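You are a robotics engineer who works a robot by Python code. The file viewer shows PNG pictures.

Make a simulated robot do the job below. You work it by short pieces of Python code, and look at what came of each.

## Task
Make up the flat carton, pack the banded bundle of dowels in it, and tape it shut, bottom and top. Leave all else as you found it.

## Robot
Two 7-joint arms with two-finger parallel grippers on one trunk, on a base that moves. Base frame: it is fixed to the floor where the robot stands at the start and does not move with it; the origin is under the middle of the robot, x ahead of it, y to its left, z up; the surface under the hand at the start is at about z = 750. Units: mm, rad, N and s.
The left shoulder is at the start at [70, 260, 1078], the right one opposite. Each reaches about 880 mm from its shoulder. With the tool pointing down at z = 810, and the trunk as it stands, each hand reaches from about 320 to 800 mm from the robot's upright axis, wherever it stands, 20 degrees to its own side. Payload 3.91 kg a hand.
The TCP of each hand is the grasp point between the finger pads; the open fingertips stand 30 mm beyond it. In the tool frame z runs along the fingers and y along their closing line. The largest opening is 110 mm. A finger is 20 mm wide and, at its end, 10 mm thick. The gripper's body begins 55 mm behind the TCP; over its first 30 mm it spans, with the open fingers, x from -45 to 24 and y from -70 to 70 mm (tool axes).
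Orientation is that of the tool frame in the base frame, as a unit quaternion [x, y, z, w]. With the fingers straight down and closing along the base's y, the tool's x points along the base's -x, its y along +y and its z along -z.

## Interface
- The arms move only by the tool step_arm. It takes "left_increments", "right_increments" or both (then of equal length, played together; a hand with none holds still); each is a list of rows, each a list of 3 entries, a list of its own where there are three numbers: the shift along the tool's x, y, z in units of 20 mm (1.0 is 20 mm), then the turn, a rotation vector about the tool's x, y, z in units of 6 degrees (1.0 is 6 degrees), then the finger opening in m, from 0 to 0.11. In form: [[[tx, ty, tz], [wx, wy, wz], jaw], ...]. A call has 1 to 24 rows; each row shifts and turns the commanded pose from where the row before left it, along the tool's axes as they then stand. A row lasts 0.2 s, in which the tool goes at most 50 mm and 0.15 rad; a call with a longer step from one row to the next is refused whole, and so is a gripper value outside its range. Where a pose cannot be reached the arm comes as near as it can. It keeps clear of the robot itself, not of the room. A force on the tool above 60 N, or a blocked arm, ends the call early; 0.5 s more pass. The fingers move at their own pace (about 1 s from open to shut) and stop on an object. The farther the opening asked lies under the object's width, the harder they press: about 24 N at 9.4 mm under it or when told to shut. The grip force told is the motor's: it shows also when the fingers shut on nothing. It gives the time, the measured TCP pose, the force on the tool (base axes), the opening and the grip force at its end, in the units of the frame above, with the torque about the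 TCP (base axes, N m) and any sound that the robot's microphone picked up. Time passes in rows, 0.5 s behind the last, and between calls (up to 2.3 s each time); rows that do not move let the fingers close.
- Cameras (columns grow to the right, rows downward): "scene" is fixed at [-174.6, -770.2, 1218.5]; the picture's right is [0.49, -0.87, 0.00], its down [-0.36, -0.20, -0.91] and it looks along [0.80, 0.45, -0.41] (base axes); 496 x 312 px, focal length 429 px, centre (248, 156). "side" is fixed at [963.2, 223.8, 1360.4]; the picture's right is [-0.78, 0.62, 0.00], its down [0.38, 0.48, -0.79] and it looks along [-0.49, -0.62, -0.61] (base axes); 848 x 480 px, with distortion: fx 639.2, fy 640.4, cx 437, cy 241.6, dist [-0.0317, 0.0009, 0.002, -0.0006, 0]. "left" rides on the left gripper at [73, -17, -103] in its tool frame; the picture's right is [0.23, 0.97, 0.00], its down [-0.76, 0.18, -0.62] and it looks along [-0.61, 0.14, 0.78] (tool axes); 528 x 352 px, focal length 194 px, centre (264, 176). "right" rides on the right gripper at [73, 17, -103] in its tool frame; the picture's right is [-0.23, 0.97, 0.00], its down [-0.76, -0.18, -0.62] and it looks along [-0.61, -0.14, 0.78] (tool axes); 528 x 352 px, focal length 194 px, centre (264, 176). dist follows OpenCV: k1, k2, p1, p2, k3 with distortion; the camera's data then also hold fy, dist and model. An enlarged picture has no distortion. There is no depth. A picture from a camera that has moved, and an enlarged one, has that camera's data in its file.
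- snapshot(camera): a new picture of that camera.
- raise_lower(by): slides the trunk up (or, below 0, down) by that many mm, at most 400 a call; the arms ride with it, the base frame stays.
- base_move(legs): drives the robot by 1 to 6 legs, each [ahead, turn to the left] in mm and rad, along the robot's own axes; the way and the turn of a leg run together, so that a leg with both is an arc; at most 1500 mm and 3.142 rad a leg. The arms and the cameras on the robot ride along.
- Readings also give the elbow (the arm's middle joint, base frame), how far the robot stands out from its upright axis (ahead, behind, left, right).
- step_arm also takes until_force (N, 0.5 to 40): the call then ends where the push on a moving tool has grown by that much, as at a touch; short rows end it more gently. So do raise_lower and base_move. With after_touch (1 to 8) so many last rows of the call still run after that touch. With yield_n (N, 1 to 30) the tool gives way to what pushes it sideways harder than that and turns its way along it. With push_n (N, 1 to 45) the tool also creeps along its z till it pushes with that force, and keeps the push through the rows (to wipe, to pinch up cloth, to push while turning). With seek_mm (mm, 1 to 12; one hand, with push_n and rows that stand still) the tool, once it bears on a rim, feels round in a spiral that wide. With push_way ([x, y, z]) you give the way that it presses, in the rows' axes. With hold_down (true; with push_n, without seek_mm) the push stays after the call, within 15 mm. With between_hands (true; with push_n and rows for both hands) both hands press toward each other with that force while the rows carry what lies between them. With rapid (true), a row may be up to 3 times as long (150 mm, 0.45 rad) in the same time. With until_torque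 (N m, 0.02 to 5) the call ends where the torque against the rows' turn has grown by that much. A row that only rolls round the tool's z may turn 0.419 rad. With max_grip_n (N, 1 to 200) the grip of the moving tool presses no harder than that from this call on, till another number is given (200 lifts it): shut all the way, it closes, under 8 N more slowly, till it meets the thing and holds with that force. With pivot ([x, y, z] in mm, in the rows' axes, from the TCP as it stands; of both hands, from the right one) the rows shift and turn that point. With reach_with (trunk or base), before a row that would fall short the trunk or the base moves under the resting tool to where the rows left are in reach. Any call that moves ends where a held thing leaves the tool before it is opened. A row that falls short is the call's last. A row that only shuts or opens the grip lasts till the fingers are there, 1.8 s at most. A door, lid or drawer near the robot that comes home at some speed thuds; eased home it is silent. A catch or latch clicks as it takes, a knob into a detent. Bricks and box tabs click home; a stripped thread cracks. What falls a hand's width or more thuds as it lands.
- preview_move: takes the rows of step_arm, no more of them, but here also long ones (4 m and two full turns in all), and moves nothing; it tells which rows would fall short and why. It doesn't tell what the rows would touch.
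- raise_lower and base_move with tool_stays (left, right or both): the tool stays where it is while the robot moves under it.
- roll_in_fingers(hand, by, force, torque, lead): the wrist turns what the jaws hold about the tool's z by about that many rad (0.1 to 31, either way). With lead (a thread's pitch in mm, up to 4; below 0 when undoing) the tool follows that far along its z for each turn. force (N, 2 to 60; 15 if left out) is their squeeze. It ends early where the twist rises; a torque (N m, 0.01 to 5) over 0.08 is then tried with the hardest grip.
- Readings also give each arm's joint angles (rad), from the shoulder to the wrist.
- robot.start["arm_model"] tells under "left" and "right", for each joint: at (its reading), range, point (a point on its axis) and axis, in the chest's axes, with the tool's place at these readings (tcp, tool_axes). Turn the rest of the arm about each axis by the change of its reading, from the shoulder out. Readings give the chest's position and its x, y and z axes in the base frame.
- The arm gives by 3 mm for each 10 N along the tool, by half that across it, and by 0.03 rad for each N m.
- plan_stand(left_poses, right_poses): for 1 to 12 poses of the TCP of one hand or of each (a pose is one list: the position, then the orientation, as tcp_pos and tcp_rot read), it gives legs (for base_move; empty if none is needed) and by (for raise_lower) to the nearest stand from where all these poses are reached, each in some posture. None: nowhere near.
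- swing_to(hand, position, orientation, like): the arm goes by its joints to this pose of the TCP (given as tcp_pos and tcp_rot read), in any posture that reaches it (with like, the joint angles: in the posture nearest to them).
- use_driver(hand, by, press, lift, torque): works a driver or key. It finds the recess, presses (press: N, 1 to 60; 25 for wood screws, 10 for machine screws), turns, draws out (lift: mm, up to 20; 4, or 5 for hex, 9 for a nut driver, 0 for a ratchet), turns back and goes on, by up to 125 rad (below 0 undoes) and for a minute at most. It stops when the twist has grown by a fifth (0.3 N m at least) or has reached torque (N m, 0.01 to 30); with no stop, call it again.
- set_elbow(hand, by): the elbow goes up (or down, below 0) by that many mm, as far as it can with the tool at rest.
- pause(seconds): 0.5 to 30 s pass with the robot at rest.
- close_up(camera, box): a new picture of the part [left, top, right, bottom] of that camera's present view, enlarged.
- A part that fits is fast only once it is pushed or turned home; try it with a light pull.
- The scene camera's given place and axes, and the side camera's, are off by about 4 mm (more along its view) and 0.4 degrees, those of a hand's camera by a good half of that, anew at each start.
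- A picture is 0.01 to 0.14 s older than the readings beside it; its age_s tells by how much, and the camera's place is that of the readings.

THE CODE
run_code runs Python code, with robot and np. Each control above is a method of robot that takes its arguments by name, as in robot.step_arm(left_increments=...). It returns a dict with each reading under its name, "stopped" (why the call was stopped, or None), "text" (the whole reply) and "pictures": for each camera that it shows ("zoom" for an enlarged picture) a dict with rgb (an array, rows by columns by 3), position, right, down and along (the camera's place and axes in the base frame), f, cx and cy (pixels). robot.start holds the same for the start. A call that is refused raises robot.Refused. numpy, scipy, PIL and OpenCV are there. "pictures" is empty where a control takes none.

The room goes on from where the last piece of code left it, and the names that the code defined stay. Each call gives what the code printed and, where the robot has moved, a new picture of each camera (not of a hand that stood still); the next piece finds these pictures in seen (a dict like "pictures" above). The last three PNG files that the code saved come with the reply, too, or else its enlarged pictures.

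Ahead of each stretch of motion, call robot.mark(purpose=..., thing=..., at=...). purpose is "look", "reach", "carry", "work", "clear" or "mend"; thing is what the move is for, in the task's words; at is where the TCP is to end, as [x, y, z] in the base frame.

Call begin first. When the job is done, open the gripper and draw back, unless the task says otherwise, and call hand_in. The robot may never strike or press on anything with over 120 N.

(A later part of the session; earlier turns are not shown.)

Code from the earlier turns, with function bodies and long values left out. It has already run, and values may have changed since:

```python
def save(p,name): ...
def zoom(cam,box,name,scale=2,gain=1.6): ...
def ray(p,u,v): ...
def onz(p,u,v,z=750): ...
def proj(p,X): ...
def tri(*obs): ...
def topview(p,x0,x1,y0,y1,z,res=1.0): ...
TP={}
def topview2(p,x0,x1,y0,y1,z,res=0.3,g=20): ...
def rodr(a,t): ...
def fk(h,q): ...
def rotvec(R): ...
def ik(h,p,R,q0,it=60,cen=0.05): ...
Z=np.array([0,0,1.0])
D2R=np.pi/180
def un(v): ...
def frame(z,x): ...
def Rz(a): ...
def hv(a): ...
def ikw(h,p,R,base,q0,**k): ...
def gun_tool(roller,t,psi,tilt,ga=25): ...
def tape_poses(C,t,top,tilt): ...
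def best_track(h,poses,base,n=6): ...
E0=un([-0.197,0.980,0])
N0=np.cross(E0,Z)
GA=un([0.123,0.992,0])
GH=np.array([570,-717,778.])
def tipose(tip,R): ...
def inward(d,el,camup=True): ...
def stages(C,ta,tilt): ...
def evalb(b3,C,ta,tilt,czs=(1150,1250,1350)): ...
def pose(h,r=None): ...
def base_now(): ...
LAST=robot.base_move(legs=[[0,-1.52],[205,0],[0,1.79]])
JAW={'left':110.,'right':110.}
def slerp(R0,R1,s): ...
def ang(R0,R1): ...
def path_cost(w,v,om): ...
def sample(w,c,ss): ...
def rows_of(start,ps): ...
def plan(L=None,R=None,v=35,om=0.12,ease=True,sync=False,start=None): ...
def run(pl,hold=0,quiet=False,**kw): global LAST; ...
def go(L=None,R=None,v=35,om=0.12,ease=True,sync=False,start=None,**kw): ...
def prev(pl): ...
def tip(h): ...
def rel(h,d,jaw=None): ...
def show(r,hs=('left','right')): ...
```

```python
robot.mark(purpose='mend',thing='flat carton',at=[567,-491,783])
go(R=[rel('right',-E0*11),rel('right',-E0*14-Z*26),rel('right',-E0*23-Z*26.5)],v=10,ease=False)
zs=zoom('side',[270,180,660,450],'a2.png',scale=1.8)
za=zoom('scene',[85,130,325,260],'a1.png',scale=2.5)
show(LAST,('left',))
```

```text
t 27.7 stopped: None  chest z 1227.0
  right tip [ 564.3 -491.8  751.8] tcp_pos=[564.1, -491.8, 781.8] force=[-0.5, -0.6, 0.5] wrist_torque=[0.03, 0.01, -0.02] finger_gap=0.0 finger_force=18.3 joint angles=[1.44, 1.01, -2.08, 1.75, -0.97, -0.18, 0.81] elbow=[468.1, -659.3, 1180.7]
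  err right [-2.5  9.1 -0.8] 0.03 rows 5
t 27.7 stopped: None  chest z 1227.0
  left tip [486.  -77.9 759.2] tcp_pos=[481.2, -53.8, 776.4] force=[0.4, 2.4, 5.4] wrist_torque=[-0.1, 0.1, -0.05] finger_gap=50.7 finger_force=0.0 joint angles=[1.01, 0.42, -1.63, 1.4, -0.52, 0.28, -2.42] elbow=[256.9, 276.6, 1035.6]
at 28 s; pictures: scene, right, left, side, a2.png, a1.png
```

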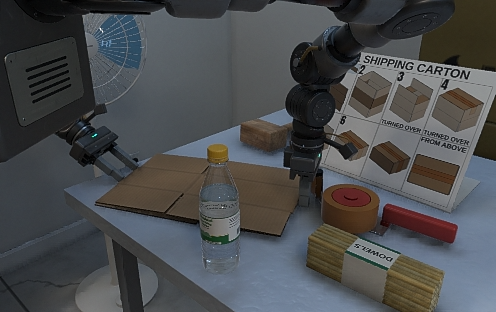

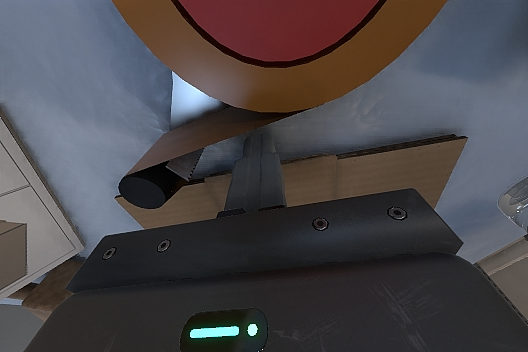

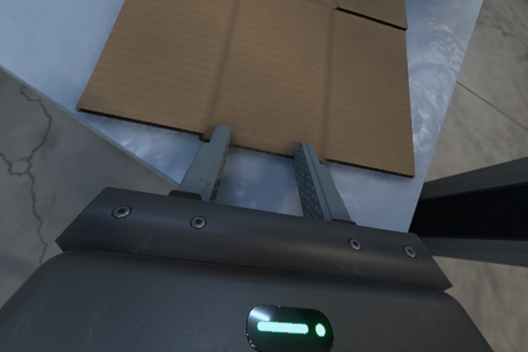

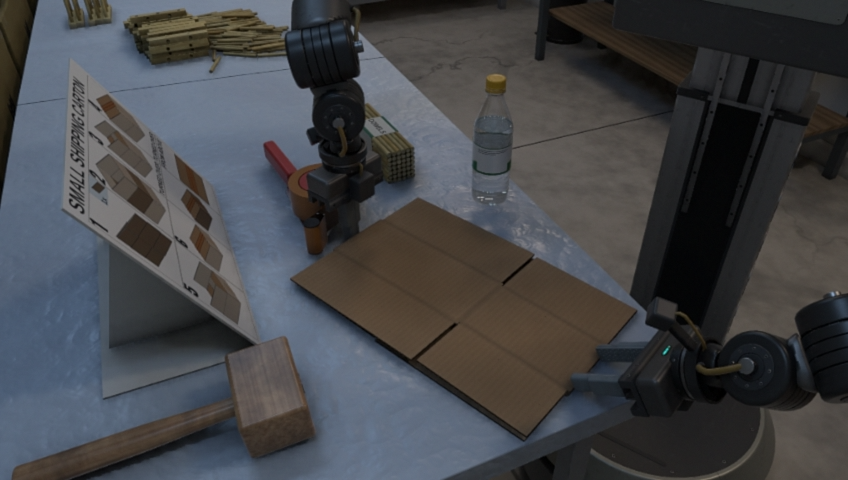

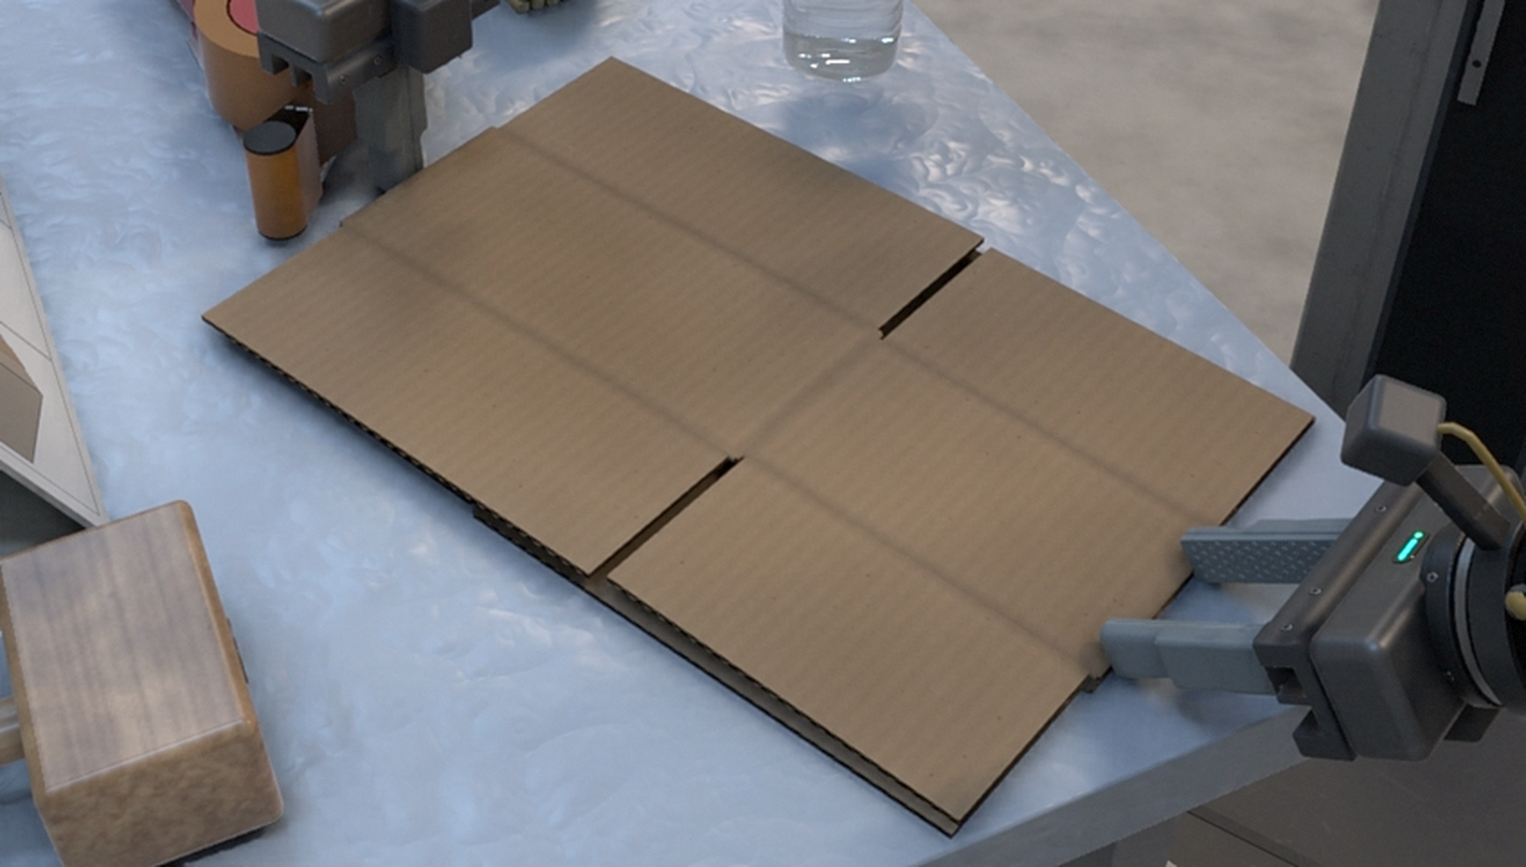

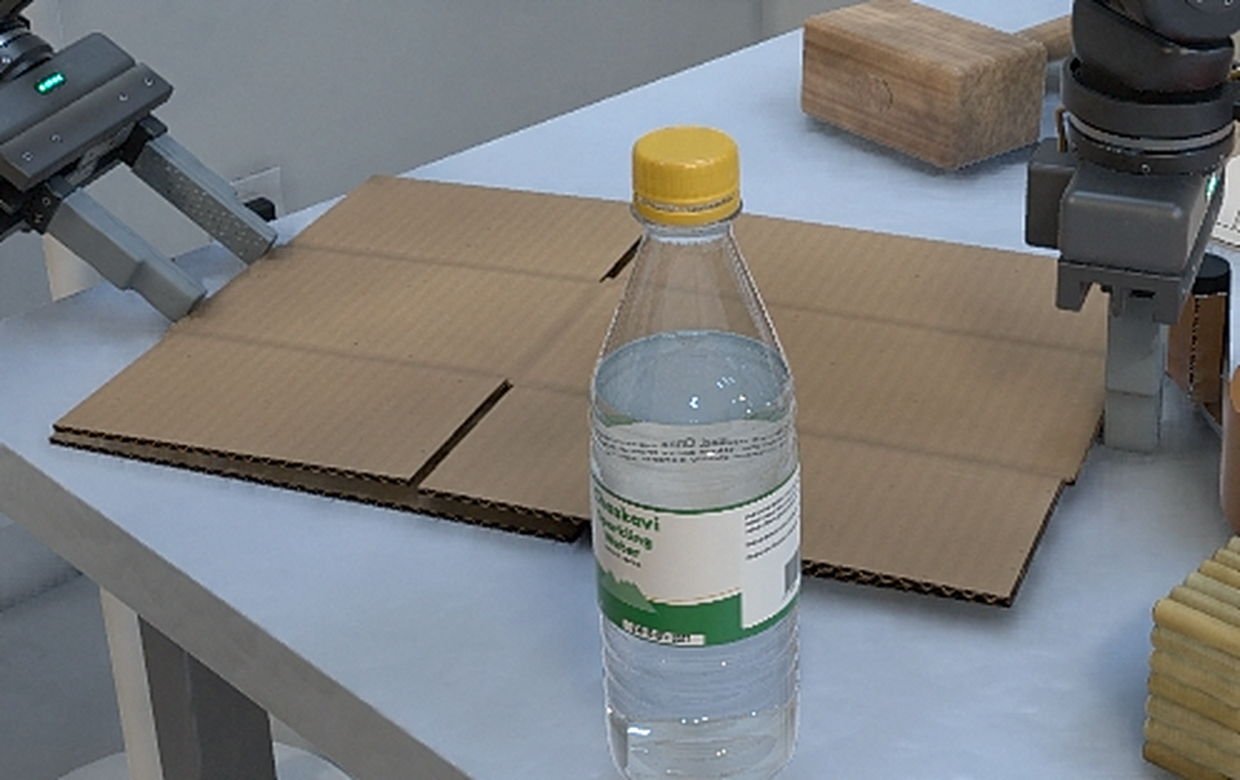

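```python
T={'A':[(zs,611,57),(za,1011,595)],'D':[(zs,1315,418),(za,55,427)],'C':[(zs,959,820),(za,374,176)],'s1a':[(zs,984,239),(za,420,487)],'s1b':[(zs,989,248),(za,409,479)]}
for k,o in T.items():
    X,e=tri(*o);print(k,X,e,X-TP[k]);TP[k+'2']=X
CMD={'left':(pose('left')[0]-Z*2.5-E0*0.5,pose('left')[1]),'right':pose('right')}
def plan(L=None,R=None,v=35,om=0.12,ease=True,sync=False,start=None):
    W={}
    for h,w in (('left',L),('right',R)):
        if w is None: continue
        j=JAW[h];ww=[(*(start[h] if start and h in start else CMD[h]),j)]
        for x in w:
            if len(x)>2:j=x[2]
            ww.append((np.array(x[0],float),x[1],j))
        W[h]=ww
    Cs={h:path_cost(w,v,om) for h,w in W.items()}
    if sync:
        c=np.r_[0,np.cumsum(np.maximum(np.diff(Cs['left']),np.diff(Cs['right'])))];Cs={h:c for h in W}
    m=max(c[-1] for c in Cs.values())
    if ease and m>1.5:
        n=int(np.ceil(m+1.2));wt=np.ones(n);wt[0]=0.55;wt[-1]=0.4
        if n>2: wt[-2]=0.85
    else:
        n=max(1,int(np.ceil(m-1e-6)));wt=np.ones(n)
    ss=np.cumsum(wt)/wt.sum()
    return {h:(W[h][0][:2],sample(W[h],Cs[h],ss)) for h in W}
def run(pl,hold=0,quiet=False,**kw):
    global LAST
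    rows={h:rows_of(s,ps)+[[[0,0,0],[0,0,0],ps[-1][2]/1000]]*hold for h,(s,ps) in pl.items()}
    n=len(next(iter(rows.values())));k=int(np.ceil(n/24));b=np.linspace(0,n,k+1).round().astype(int)
    for i in range(k):
        LAST=robot.step_arm(**{h+'_increments':r[b[i]:b[i+1]] for h,r in rows.items()},**kw)
        if LAST['stopped']:break
    for h,(s,ps) in pl.items():
        JAW[h]=ps[-1][2];CMD[h]=pose(h) if LAST['stopped'] else ps[-1][:2]
    if not quiet or LAST['stopped']: show(LAST,('left','right'))
    for h,(s,ps) in pl.items():
        p,R=pose(h);print('  err',h,p-ps[-1][0],round(ang(R,ps[-1][1]),3),'rows',n)
    return LAST
def rel(h,d,jaw=None):
    p,R=CMD[h];return (p+np.array(d,float),R) if jaw is None else (p+np.array(d,float),R,jaw)
def at(pt,R,local): return np.array(pt,float)-R@np.array(local,float),R
D0=TP['D2'].copy();D0[2]=750.3
print('edge dir',un(TP['s1b2']-TP['D2'])*100,un(TP['s1a2']-TP['A2'])*100,'long edge offset',(TP['s1a2']-D0)@N0,(TP['s1b2']-D0)@N0,(TP['A2']-D0)@N0,(TP['s1a2']-D0)@E0)
RLp=frame(-Z,-N0)
RRf=rodr(E0,-15*D2R)@frame(-Z,-E0);print(np.round(RRf,2))
pL=at(D0-E0*95+Z*12,RLp,[-10,0,30])
pR=at(D0-E0*255-N0*10+Z*12,RRf,[0,-55,30])
pl=plan(L=[rel('left',E0*8+Z*40),(*pL,70)],R=[rel('right',Z*70),(*pR,110)])
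print(prev(pl));print(pL[0],pR[0])
for h,p in (('left',pL),('right',pR)):
    q=np.array(LAST[h+'_joint angles'])
    for s in pl[h][1]: q,ep,er,P=ikw(h,s[0],s[1],base_now(),q)
    print(h,np.round(q,2),ep,er);print(P[3:])
```

```text
A [ 430.4 -499.2  762.6] [0.3, 0.3] [-3.1 16.3  0.7]
D [ 356.2 -100.9  755.5] [0.0, 0.0] [-2.  15.6 -0.5]
C [617.1 -50.5 756.7] [1.0, 1.0] [-0.7 14.   0.6]
s1a [ 385.4 -268.9  762. ] [0.3, 0.3] [ 0.2 17.8  1.1]
s1b [ 388.1 -262.2  762.1] [0.9, 0.9] [ 0.3 18.   1.5]
edge dir [ 19.4 -98.    4.1] [-19.2  98.1  -0.3] long edge offset -4.4782525317428785 -0.503505196642526 -5.792495115508385 -170.4606702769759
[[ 0.2 -0.9  0.2]
 [-1.  -0.2  0.1]
 [-0.  -0.3 -1. ]]
right hand would fall short: row 18 (row 18: joint 3, 4, 5 at its end (1 is at the shoulder); short by 5.0 mm and 0.0 rad; another posture of the arm reaches the last pose; with reach_with the robot looks for a place from which the rows are in reach)
[ 365.2 -196.   792.3] [ 337.  -364.9  777. ]
left [ 1.4 -0.4 -2.1  1.6 -1.1 -0.1 -2.9] 9.475027638892787e-05 0.0
[[ 376.8    9.9 1168.9]
 [ 375.1 -196.9 1059.2]
 [ 365.1 -196.   982.3]
 [ 365.1 -196.   927.3]]
right [ 1.3  0.2 -2.5  2.5 -1.4 -1.1  2.6] 2.9409811951193223 0.011559274381934886
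[[ 512.9 -374.4 1092.2]
 [ 306.8 -310.7 1001.2]
 [ 293.6 -374.8  959.8]
 [ 306.9 -371.9  906.6]]
at 28 s; pictures: scene, side
```

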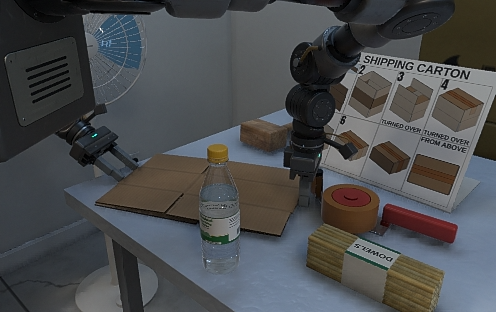

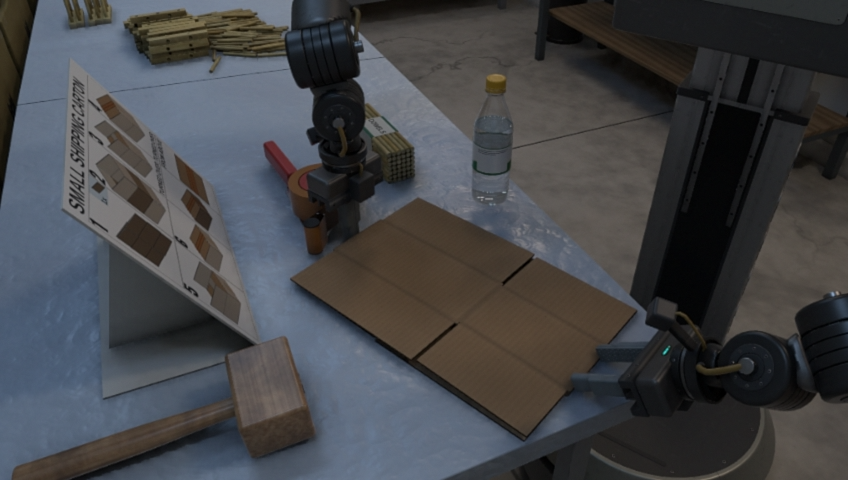

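```python
def boxpts(x0,x1,y0,y1,z0,z1,n=(2,3,3)):
    return np.array([[x,y,z] for x in np.linspace(x0,x1,n[0]) for y in np.linspace(y0,y1,n[1]) for z in np.linspace(z0,z1,n[2])])
def hand_sph(h,p,R,jaw,fingers=True):
    g=jaw/2;w=max(57,g+16)
    pts=[boxpts(-24,24,-w,w,-75,-52,(3,7,2)),boxpts(-24,24,-57,57,-105,-85,(3,7,2)),boxpts(-45,-24,-18,18,-100,-58,(2,3,3))]
    if fingers: pts+=[boxpts(-10,10,s*g,s*(g+10),-55,30,(2,2,5)) for s in (1,-1)]
    pts=np.vstack(pts);r=np.zeros(len(pts))
    sg=1 if h=='right' else -1
    ex=np.array([[80,19*sg,-112],[55,13*sg,-120],[0,0,-128]]);pts=np.vstack([pts,ex]);r=np.r_[r,19,8,40]
    return pts@R.T+p,r
def arm_sph(P):
    c=[P[1]+(P[3]-P[1])*s for s in np.linspace(0,1,7)]+[P[3]+(P[4]-P[3])*s for s in np.linspace(0.2,1,5)]+[P[5]]
    return np.array(c),np.array([68]*7+[55]*5+[52.])
UU=np.array([0.971,-0.240,0]);VV=np.array([0.240,0.971,0])
def sd_box(X,c,ax,half):
    q=np.abs((X-c)@np.array(ax).T)-half
    return np.linalg.norm(np.maximum(q,0),axis=1)+np.minimum(q.max(1),0)
def sd_cyl(X,c,r,z0,z1):
    q=np.stack([np.linalg.norm(X[:,:2]-c,axis=1)-r,np.abs(X[:,2]-(z0+z1)/2)-(z1-z0)/2],1)
    return np.linalg.norm(np.maximum(q,0),axis=1)+np.minimum(q.max(1),0)
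BA=un([0.172,0.985,0]);SU=un(UU*147+Z*258)
OBS={'bottle':lambda X:np.minimum(np.minimum(sd_cyl(X,[320,-439],32,750,885),sd_cyl(X,[320,-439],26,750,920)),sd_cyl(X,[320,-439],17,750,964)),
'table':lambda X:sd_box(X,UU*750+VV*(-900)+Z*730,[UU,VV,Z],np.array([397,1002,20.3])),
'dowels':lambda X:sd_box(X,np.array([391.4,-673,781]),[BA,np.cross(BA,Z),Z],np.array([100,28,32])),
'gun':lambda X:np.minimum(np.minimum(sd_cyl(X,[559,-590],55,750,808),sd_cyl(X,[625,-498],24,750,807)),sd_box(X,GH,[GA,np.cross(GA,Z),Z],np.array([66,11,17]))),
'mallet':lambda X:sd_box(X,UU*862+VV*(-68)+Z*781,[UU,VV,Z],np.array([36,58,33])),
'sign':lambda X:sd_box(X,UU*926+VV*(-368)+Z*881,[SU,VV,np.cross(SU,VV)],np.array([152,210,5])),
'fan':lambda X:sd_box(X,np.array([728,285,1040.]),[UU,VV,Z],np.array([210,70,210])),
'shelf':lambda X:sd_box(X,UU*(-300)+VV*730+Z*900,[UU,VV,Z],np.array([510,200,900]))}
def check(pl,skip=(),thr=45,q0=None,base=None):
    base=base or base_now();n=len(next(iter(pl.values()))[1]);q={h:np.array((q0 or {}).get(h,LAST[h+'_joint angles'])) for h in ('left','right')};res={};worst={}
    for i in range(n):
        S_={}
        for h in q:
            p,R,j=pl[h][1][i] if h in pl else (*CMD[h],JAW[h])
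            q[h],ep,er,P=ikw(h,p,R,base,q[h],cen=0.03);worst[h]=max(worst.get(h,0),round(ep+300*er))
            a,ra=arm_sph(P);b,rb=hand_sph(h,p,R,j);b2,rb2=hand_sph(h,p,R,j,False);S_[h]=(np.vstack([a,b]),np.r_[ra,rb])
            if h in pl:
                for k,f in OBS.items():
                    if k in skip: continue
                    for part,(X,r) in (('arm',(a,ra)),('hand',(b2,rb2) if k=='table' else (b,rb))):
                        d=(f(X)-r).min();key=f'{h[0]}.{part}-{k}'
                        if d<res.get(key,(thr,))[0]:res[key]=(round(d),i)
        (a,ra),(b,rb)=S_['left'],S_['right']
        d=(np.linalg.norm(a[:,None]-b[None],axis=2)-ra[:,None]-rb[None]).min()
        if d<res.get('arms',(999,))[0]:res['arms']=(round(d),i)
    print('clear',res,'of',n,'ikerr',worst,{h:np.round(v,2).tolist() for h,v in q.items() if h in pl});return q
RRf=rodr(N0,15*D2R)@rodr(E0,-10*D2R)@frame(-Z,-E0);print(np.round(RRf*100))
pL=at(D0-E0*100+Z*22,RLp,[-10,0,30])
pR=at(D0-E0*255-N0*12+Z*22,RRf,[0,55,30])
pl=plan(L=[rel('left',E0*8+Z*40),(*pL,70)],R=[rel('right',Z*65+E0*15),(pR[0]+Z*35-E0*30+N0*25,pR[1],110),(*pR,110)])
print(prev(pl));print(pL[0],pR[0]);check(pl)
```

```text
[[ 19. -97.  12.]
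 [-95. -15.  28.]
 [-26. -17. -95.]]
every row is in reach
[ 366.1 -200.9  802.3] [ 444.7 -353.6  810.1]
clear {'l.hand-table': (44, 0), 'r.hand-gun': (10, 4), 'arms': (79, 17), 'r.hand-bottle': (28, 17), 'r.arm-bottle': (42, 17)} of 18 ikerr {'left': 0, 'right': 0} {'left': [1.45, -0.37, -2.06, 1.6, -1.13, -0.13, -2.85], 'right': [1.14, 1.0, -1.75, 2.27, -0.93, -0.6, 1.15]}
at 28 s; pictures: scene, side
```

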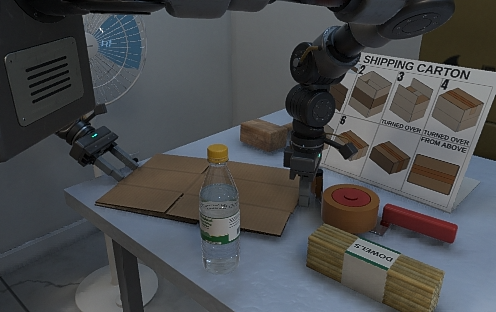

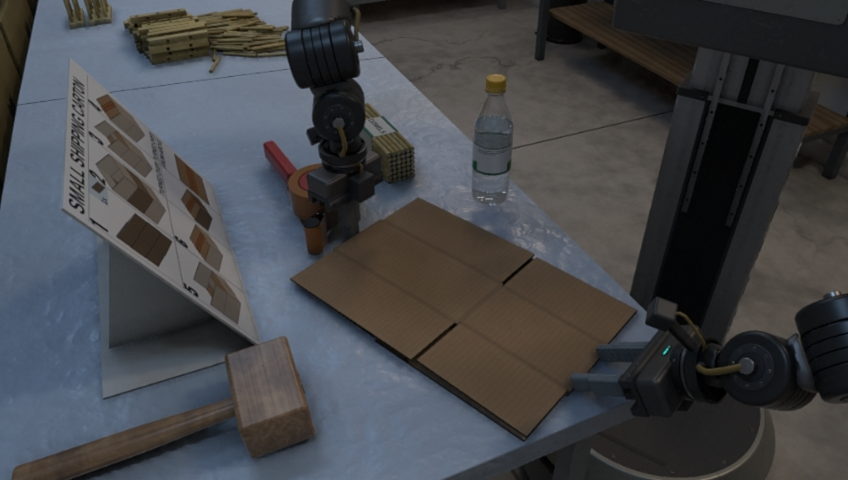

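```python
RRf=rodr(E0,-10*D2R)@rodr(N0,11*D2R)@frame(-Z,-E0)
pR=at(D0-E0*250-N0*13+Z*22,RRf,[0,55,30])
pl=plan(L=[rel('left',E0*10+Z*4),rel('left',E0*10+Z*45),(*pL,70)],R=[rel('right',Z*25-E0*1),rel('right',Z*70+E0*15),(pR[0]+Z*35-E0*30+N0*25,pR[1],110),(*pR,110)])
t=prev(pl);print(t);check(pl)
if t.startswith('every'):
    robot.mark(purpose='reach',thing='flat carton',at=pR[0].tolist())
    run(pl)
    zl=zoom('left',[130,40,400,220],'l2.png',scale=2.5)
    zr=zoom('right',[200,30,450,200],'r2.png',scale=2.5)
```

```text
every row is in reach
clear {'l.hand-table': (43, 0), 'r.hand-gun': (20, 5), 'arms': (66, 17), 'r.hand-bottle': (32, 17)} of 18 ikerr {'left': 0, 'right': 0} {'left': [1.45, -0.37, -2.06, 1.6, -1.13, -0.13, -2.85], 'right': [1.21, 0.9, -1.81, 2.28, -1.04, -0.64, 1.28]}
t 31.8 stopped: None  chest z 1227.6
  left tip [ 366.5 -199.9  771.8] tcp_pos=[366.6, -200.0, 801.8] force=[-0.1, -0.2, -0.8] wrist_torque=[0.03, 0.03, 0.02] finger_gap=69.5 finger_force=0.0 joint angles=[1.46, -0.38, -2.08, 1.6, -1.1, -0.11, -2.84] elbow=[377.4, 5.9, 1176.7]
  right tip [ 446.3 -336.7  783.1] tcp_pos=[442.4, -343.3, 812.1] force=[-0.9, 0.1, -0.8] wrist_torque=[0.0, 0.0, -0.01] finger_gap=109.9 finger_force=0.0 joint angles=[1.35, 0.87, -2.03, 2.28, -0.9, -0.64, 1.29] elbow=[489.4, -611.8, 1157.2]
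  err left [ 0.5  0.9 -0.5] 0.005 rows 18
  err right [0.4 1.2 1.2] 0.003 rows 18
at 32 s; pictures: scene, right, left, side, l2.png, r2.png
```

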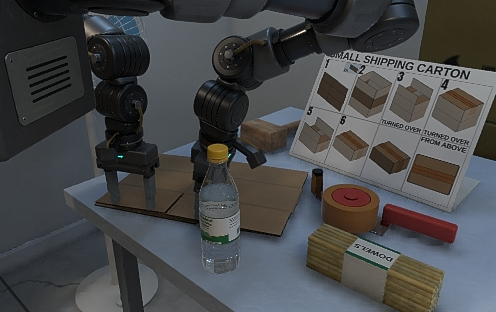

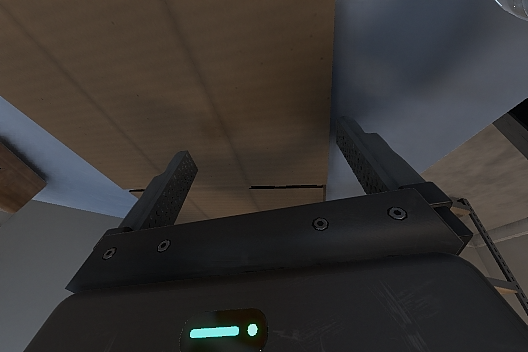

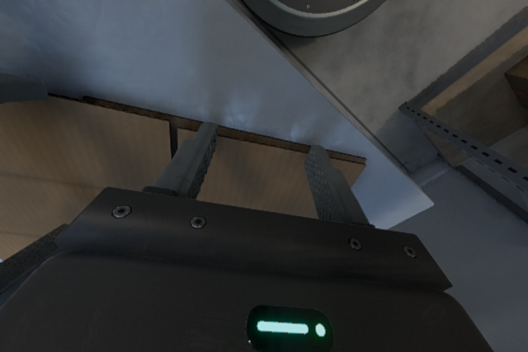

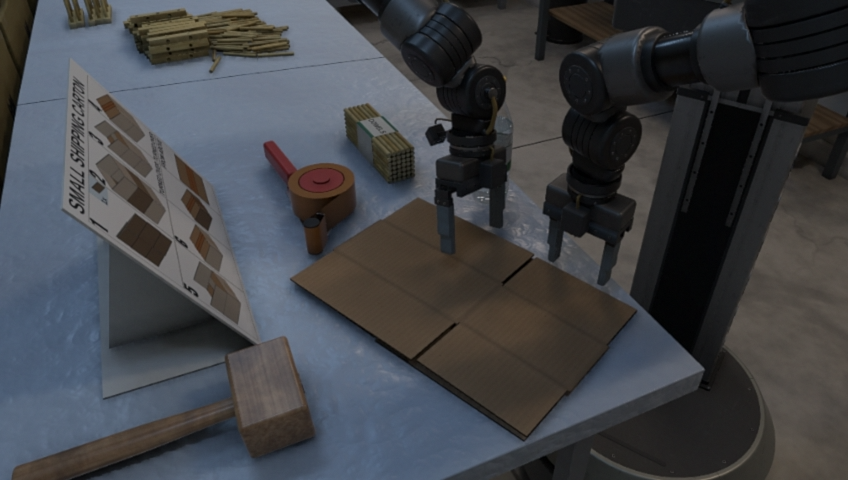

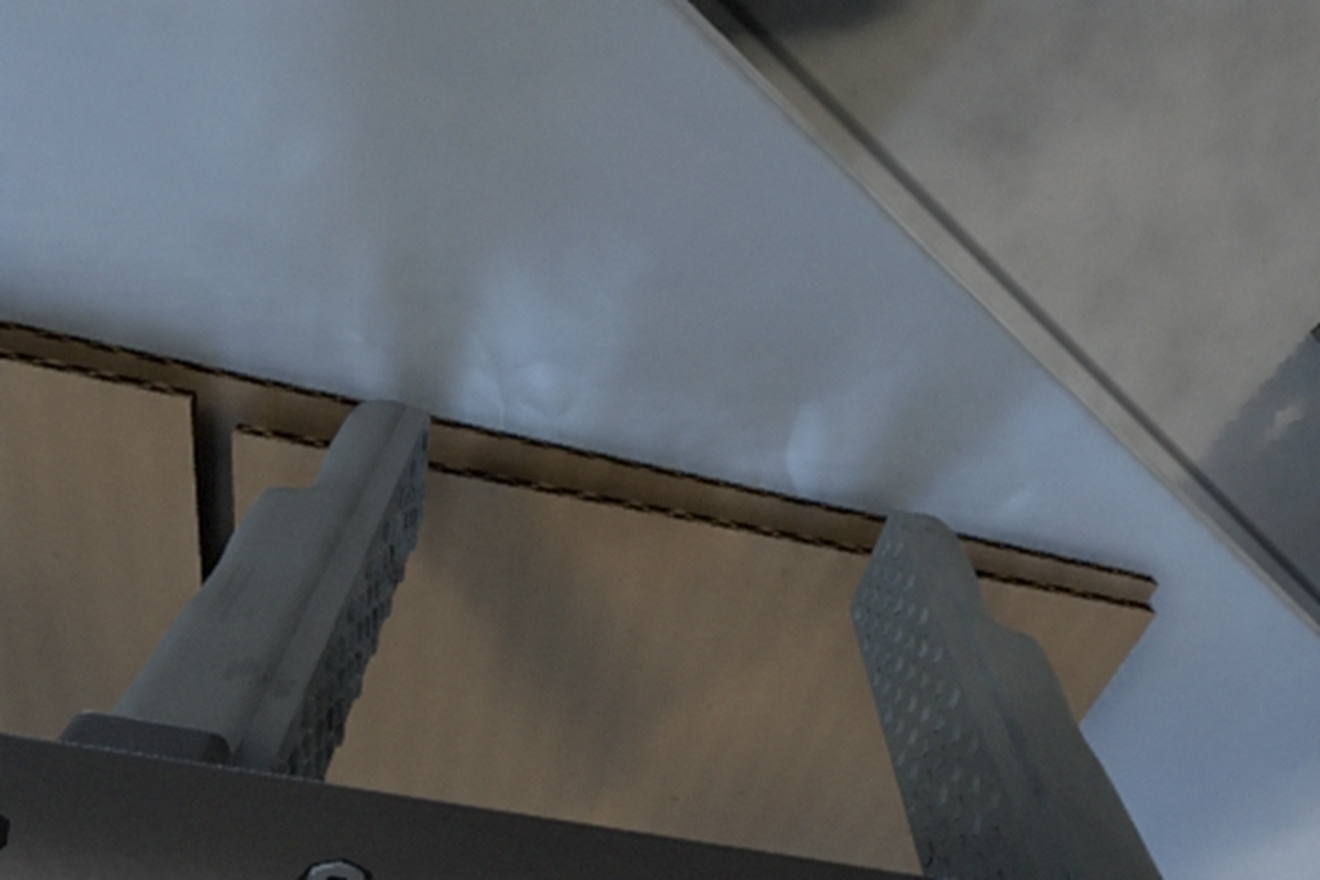

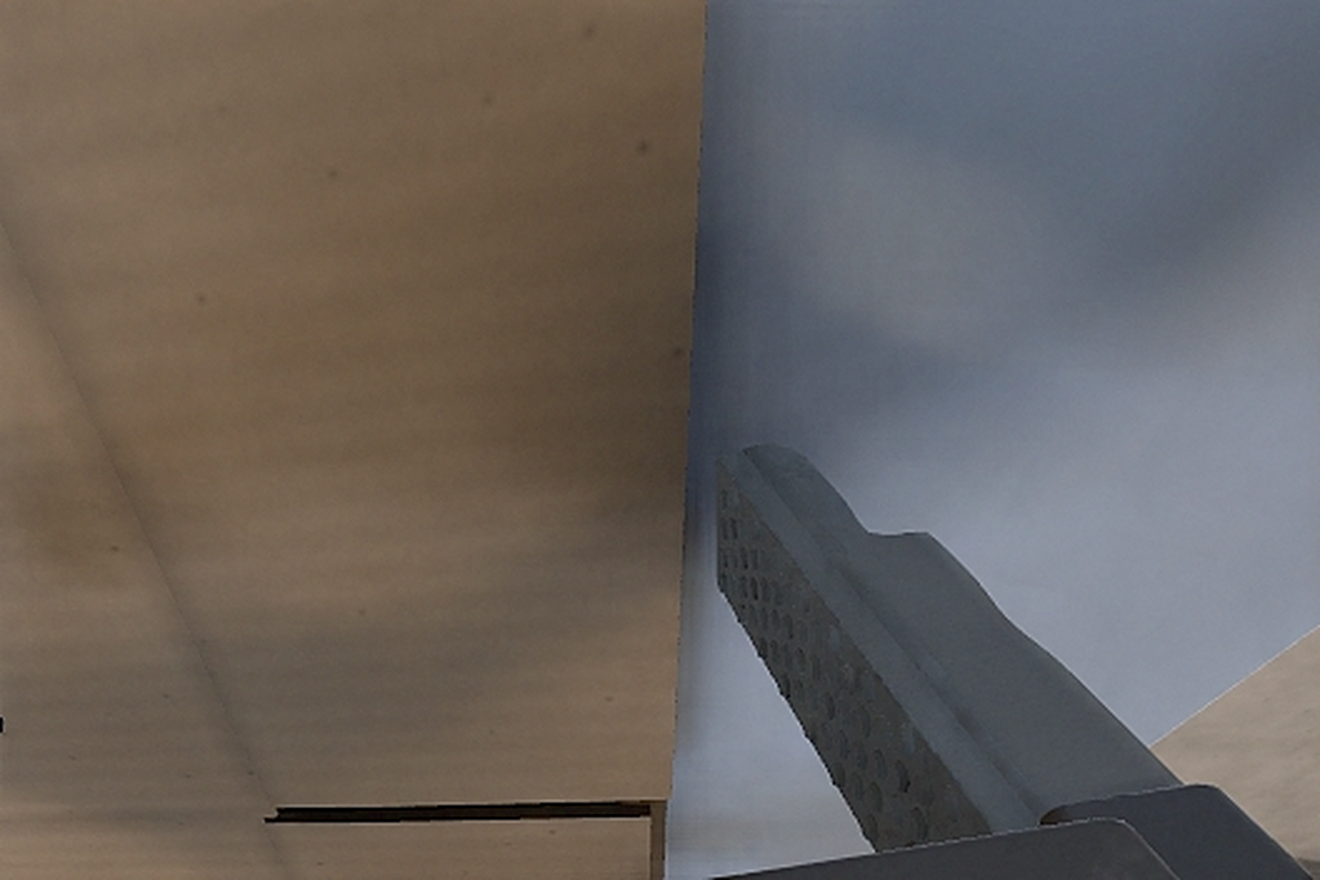

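```python
def cf(X): X=np.array(X)-D0; return np.array([X@N0,X@E0,X[2]])
for nm,u,v,z in [('bot edge R',10,326,753.4),('bot edge L',1156,582,753.4),('top short R',235,430,762.3),('top short L',1153,611,756.7),('top long',193,396,762.3),('finger L far corner',852,605,771.8),('finger L near corner',888,513,771.8),('finger R near',430,415,771.8)]:
    print(nm,cf(onz(zl,u,v,z)))
p,R=pose('left');print('model',cf(p+R@[-10,35,30]),cf(p+R@[10,35,30]),cf(p+R@[10,-35,30]))
for nm,u,v,z in [('edge1',706,5,762.3),('edge2',670,798,762.3),('hinge',278,808,762.3),('pad1',717,461,771.5),('pad2',718,585,775.3)]:
    print(nm,cf(onz(zr,u,v,z)))
p,R=pose('right');print('model',cf(p+R@[10,55,30]),cf(p+R@[-10,55,30]))
```

```text
bot edge R [ -10.1 -202.4    3.1]
bot edge L [-8.4 -0.9  3.1]
top short R [  -5.1 -165.6   12. ]
top short L [-4.  -0.4  6.4]
top long [  -9.4 -171.7   12. ]
finger L far corner [ -1.6 -62.4  21.5]
finger L near corner [-19.4 -63.1  21.5]
finger R near [ -19.3 -134.4   21.5]
model [  0.4 -64.1  21.6] [-19.6 -64.1  21.6] [ -19.3 -134.1   21.4]
edge1 [  -8.8 -308.4   12. ]
edge2 [  -7.9 -169.    12. ]
hinge [  78.1 -169.7   12. ]
pad1 [ -11.7 -258.1   21.2]
pad2 [ -12.4 -239.    25. ]
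model [ -12.  -258.9   21.4] [ -12.7 -239.2   25.1]
at 32 s; pictures: none, as the robot has not moved
```

```python
def W(n,e,z): return D0+N0*n+E0*e+Z*z
robot.mark(purpose='work',thing='flat carton',at=at(W(-3.5,-100,3),RLp,[-10,0,30])[0].tolist())
go(L=[at(W(-7.5,-100,5.5),RLp,[-10,0,30]),at(W(-3.5,-100,5.5),RLp,[-10,0,30]),at(W(-3.5,-100,-2.5),RLp,[-10,0,30])],
   R=[at(W(-13,-250,6),RRf,[0,55,30]),at(W(-12,-250,4),RRf,[0,55,30]),at(W(-10,-250,3.5),RRf,[0,55,30])],v=4,sync=True,ease=False,hold=2)
zl=zoom('left',[0,50,400,220],'l2.png',scale=2.5)
zr=zoom('right',[200,30,450,200],'r2.png',scale=2.5)
```

```text
t 34.5 stopped: None  chest z 1226.8
  left tip [ 361.5 -201.9  758.4] tcp_pos=[360.9, -201.2, 788.4] force=[-1.5, 6.2, 34.7] mean force=[-2.0, 6.4, 35.34] wrist_torque=[-0.82, -0.5, 0.13] finger_gap=68.1 finger_force=0.2 joint angles=[1.4, -0.35, -2.05, 1.6, -1.13, -0.19, -2.87] elbow=[375.3, 16.2, 1152.4]
  right tip [ 448.8 -338.6  764.9] tcp_pos=[444.8, -345.2, 793.9] force=[0.0, -0.3, -0.7] mean force=[0.05, -0.03, 0.08] wrist_torque=[-0.02, 0.01, 0.01] finger_gap=109.9 finger_force=0.0 joint angles=[1.32, 0.87, -2.05, 2.23, -0.83, -0.65, 1.21] elbow=[488.1, -614.0, 1146.7]
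  err left [-1.8  0.4 10.6] 0.032 rows 10
  err right [-0.1 -1.3  1.5] 0.004 rows 10
at 35 s; pictures: scene, right, left, side, l2.png, r2.png
```

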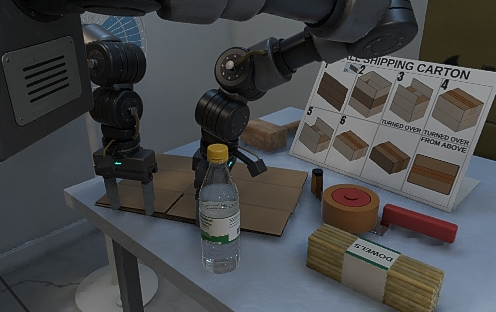

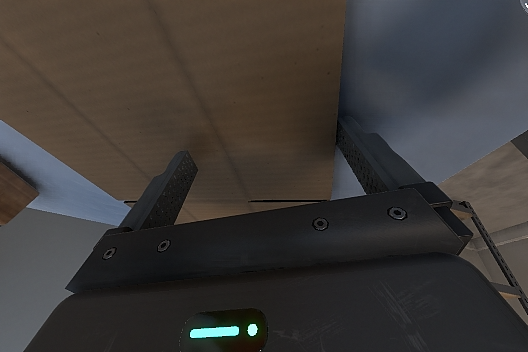

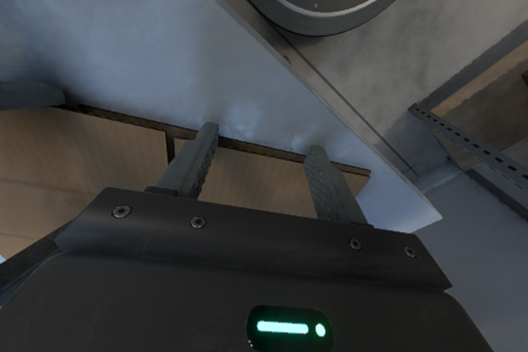

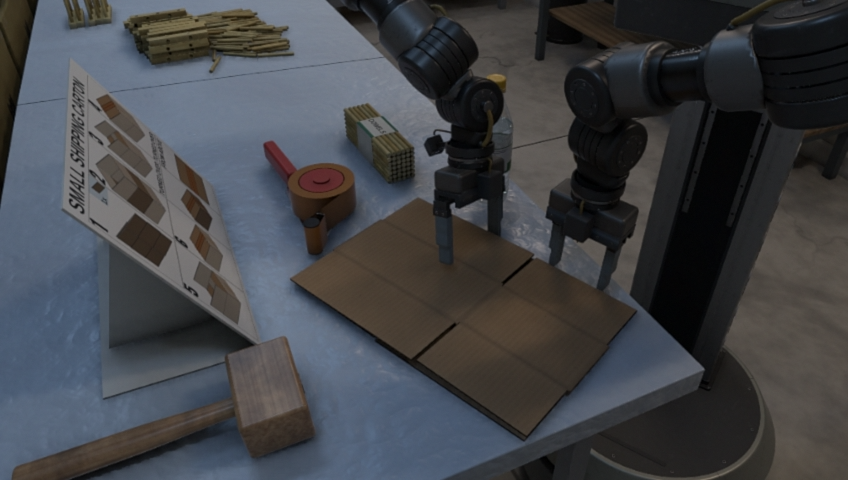

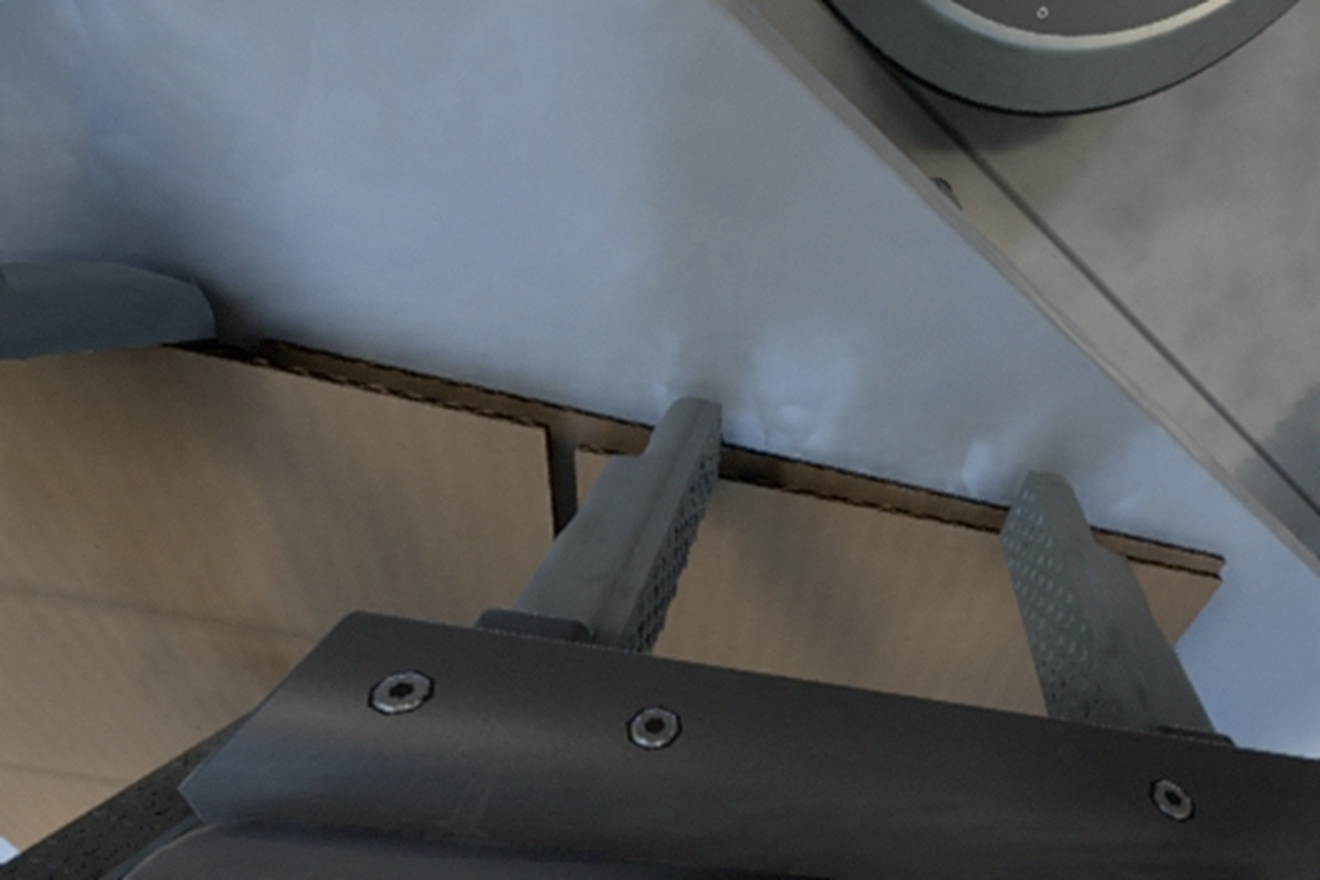

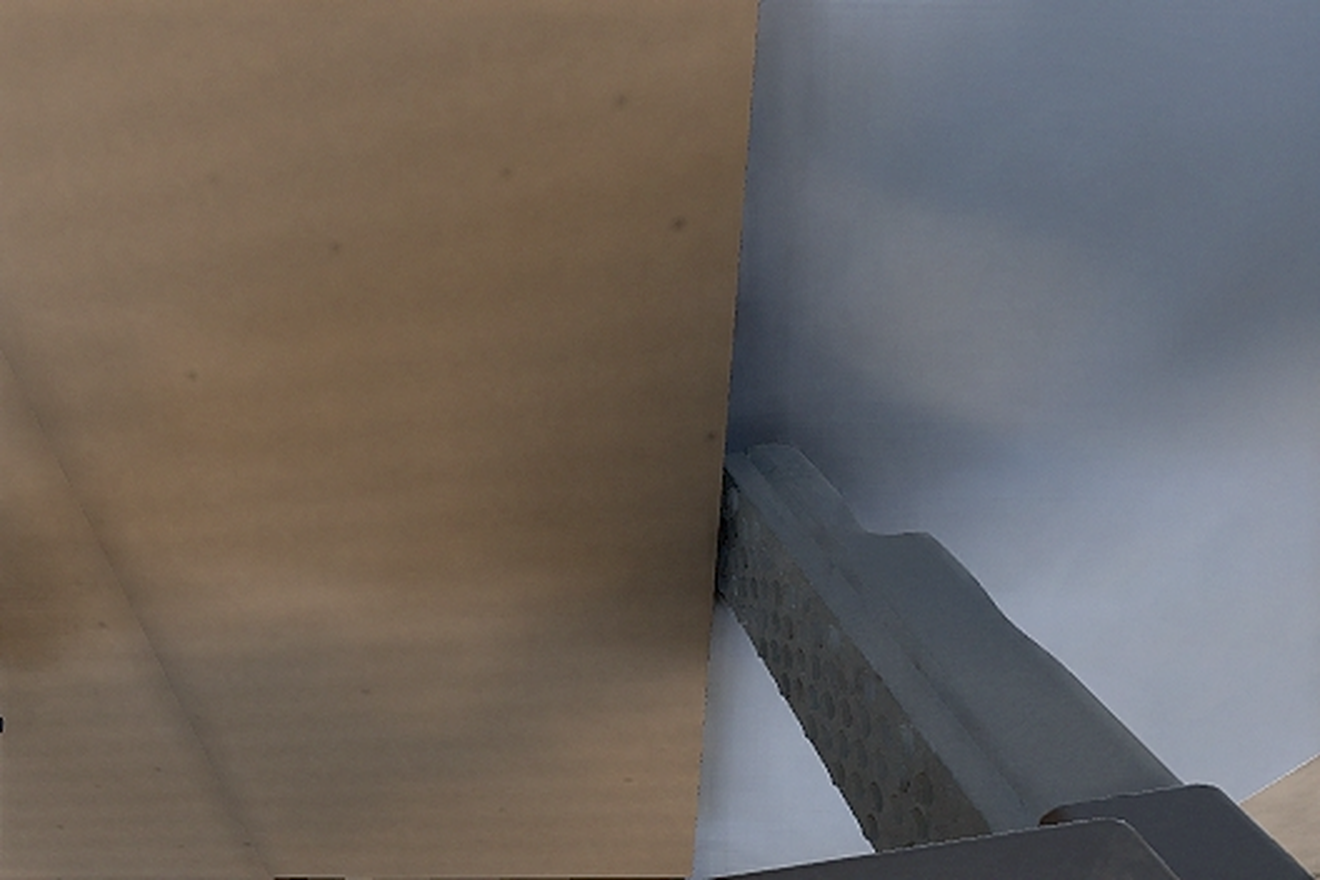

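```python
robot.mark(purpose='mend',thing='flat carton',at=at(W(-3.5,-100,3),RLp,[-10,0,30])[0].tolist())
go(L=[at(W(n,-100,z),RLp,[-10,0,30]) for n,z in [(-4,12.5),(-9.5,12),(-9.5,5.5),(-3.5,5.3),(-3.5,-2)]],v=4,ease=False,hold=2)
zl=zoom('left',[0,50,400,220],'l2.png',scale=2.5)
za=zoom('scene',[90,180,200,235],'a1.png',scale=2.5)
```

```text
t 37.2 stopped: None  chest z 1226.5
  left tip [ 361.8 -202.6  752.9] tcp_pos=[361.7, -202.6, 782.9] force=[0.5, -0.5, 16.3] mean force=[0.39, 0.56, 16.68] wrist_torque=[0.02, -0.13, -0.03] finger_gap=69.3 finger_force=0.1 joint angles=[1.39, -0.37, -2.07, 1.57, -1.14, -0.17, -2.88] elbow=[369.8, 8.7, 1149.0]
  right tip [ 450.4 -337.4  763.3] tcp_pos=[446.5, -344.0, 792.3] force=[0.1, 0.1, 0.3] mean force=[-0.6, -0.2, 0.09] wrist_torque=[-0.02, 0.02, -0.02] finger_gap=109.9 finger_force=0.1 joint angles=[1.32, 0.87, -2.05, 2.23, -0.83, -0.65, 1.21] elbow=[488.1, -614.0, 1146.7]
  err left [-1.  -1.   4.6] 0.004 rows 13
at 37 s; pictures: scene, left, side, l2.png, a1.png
```

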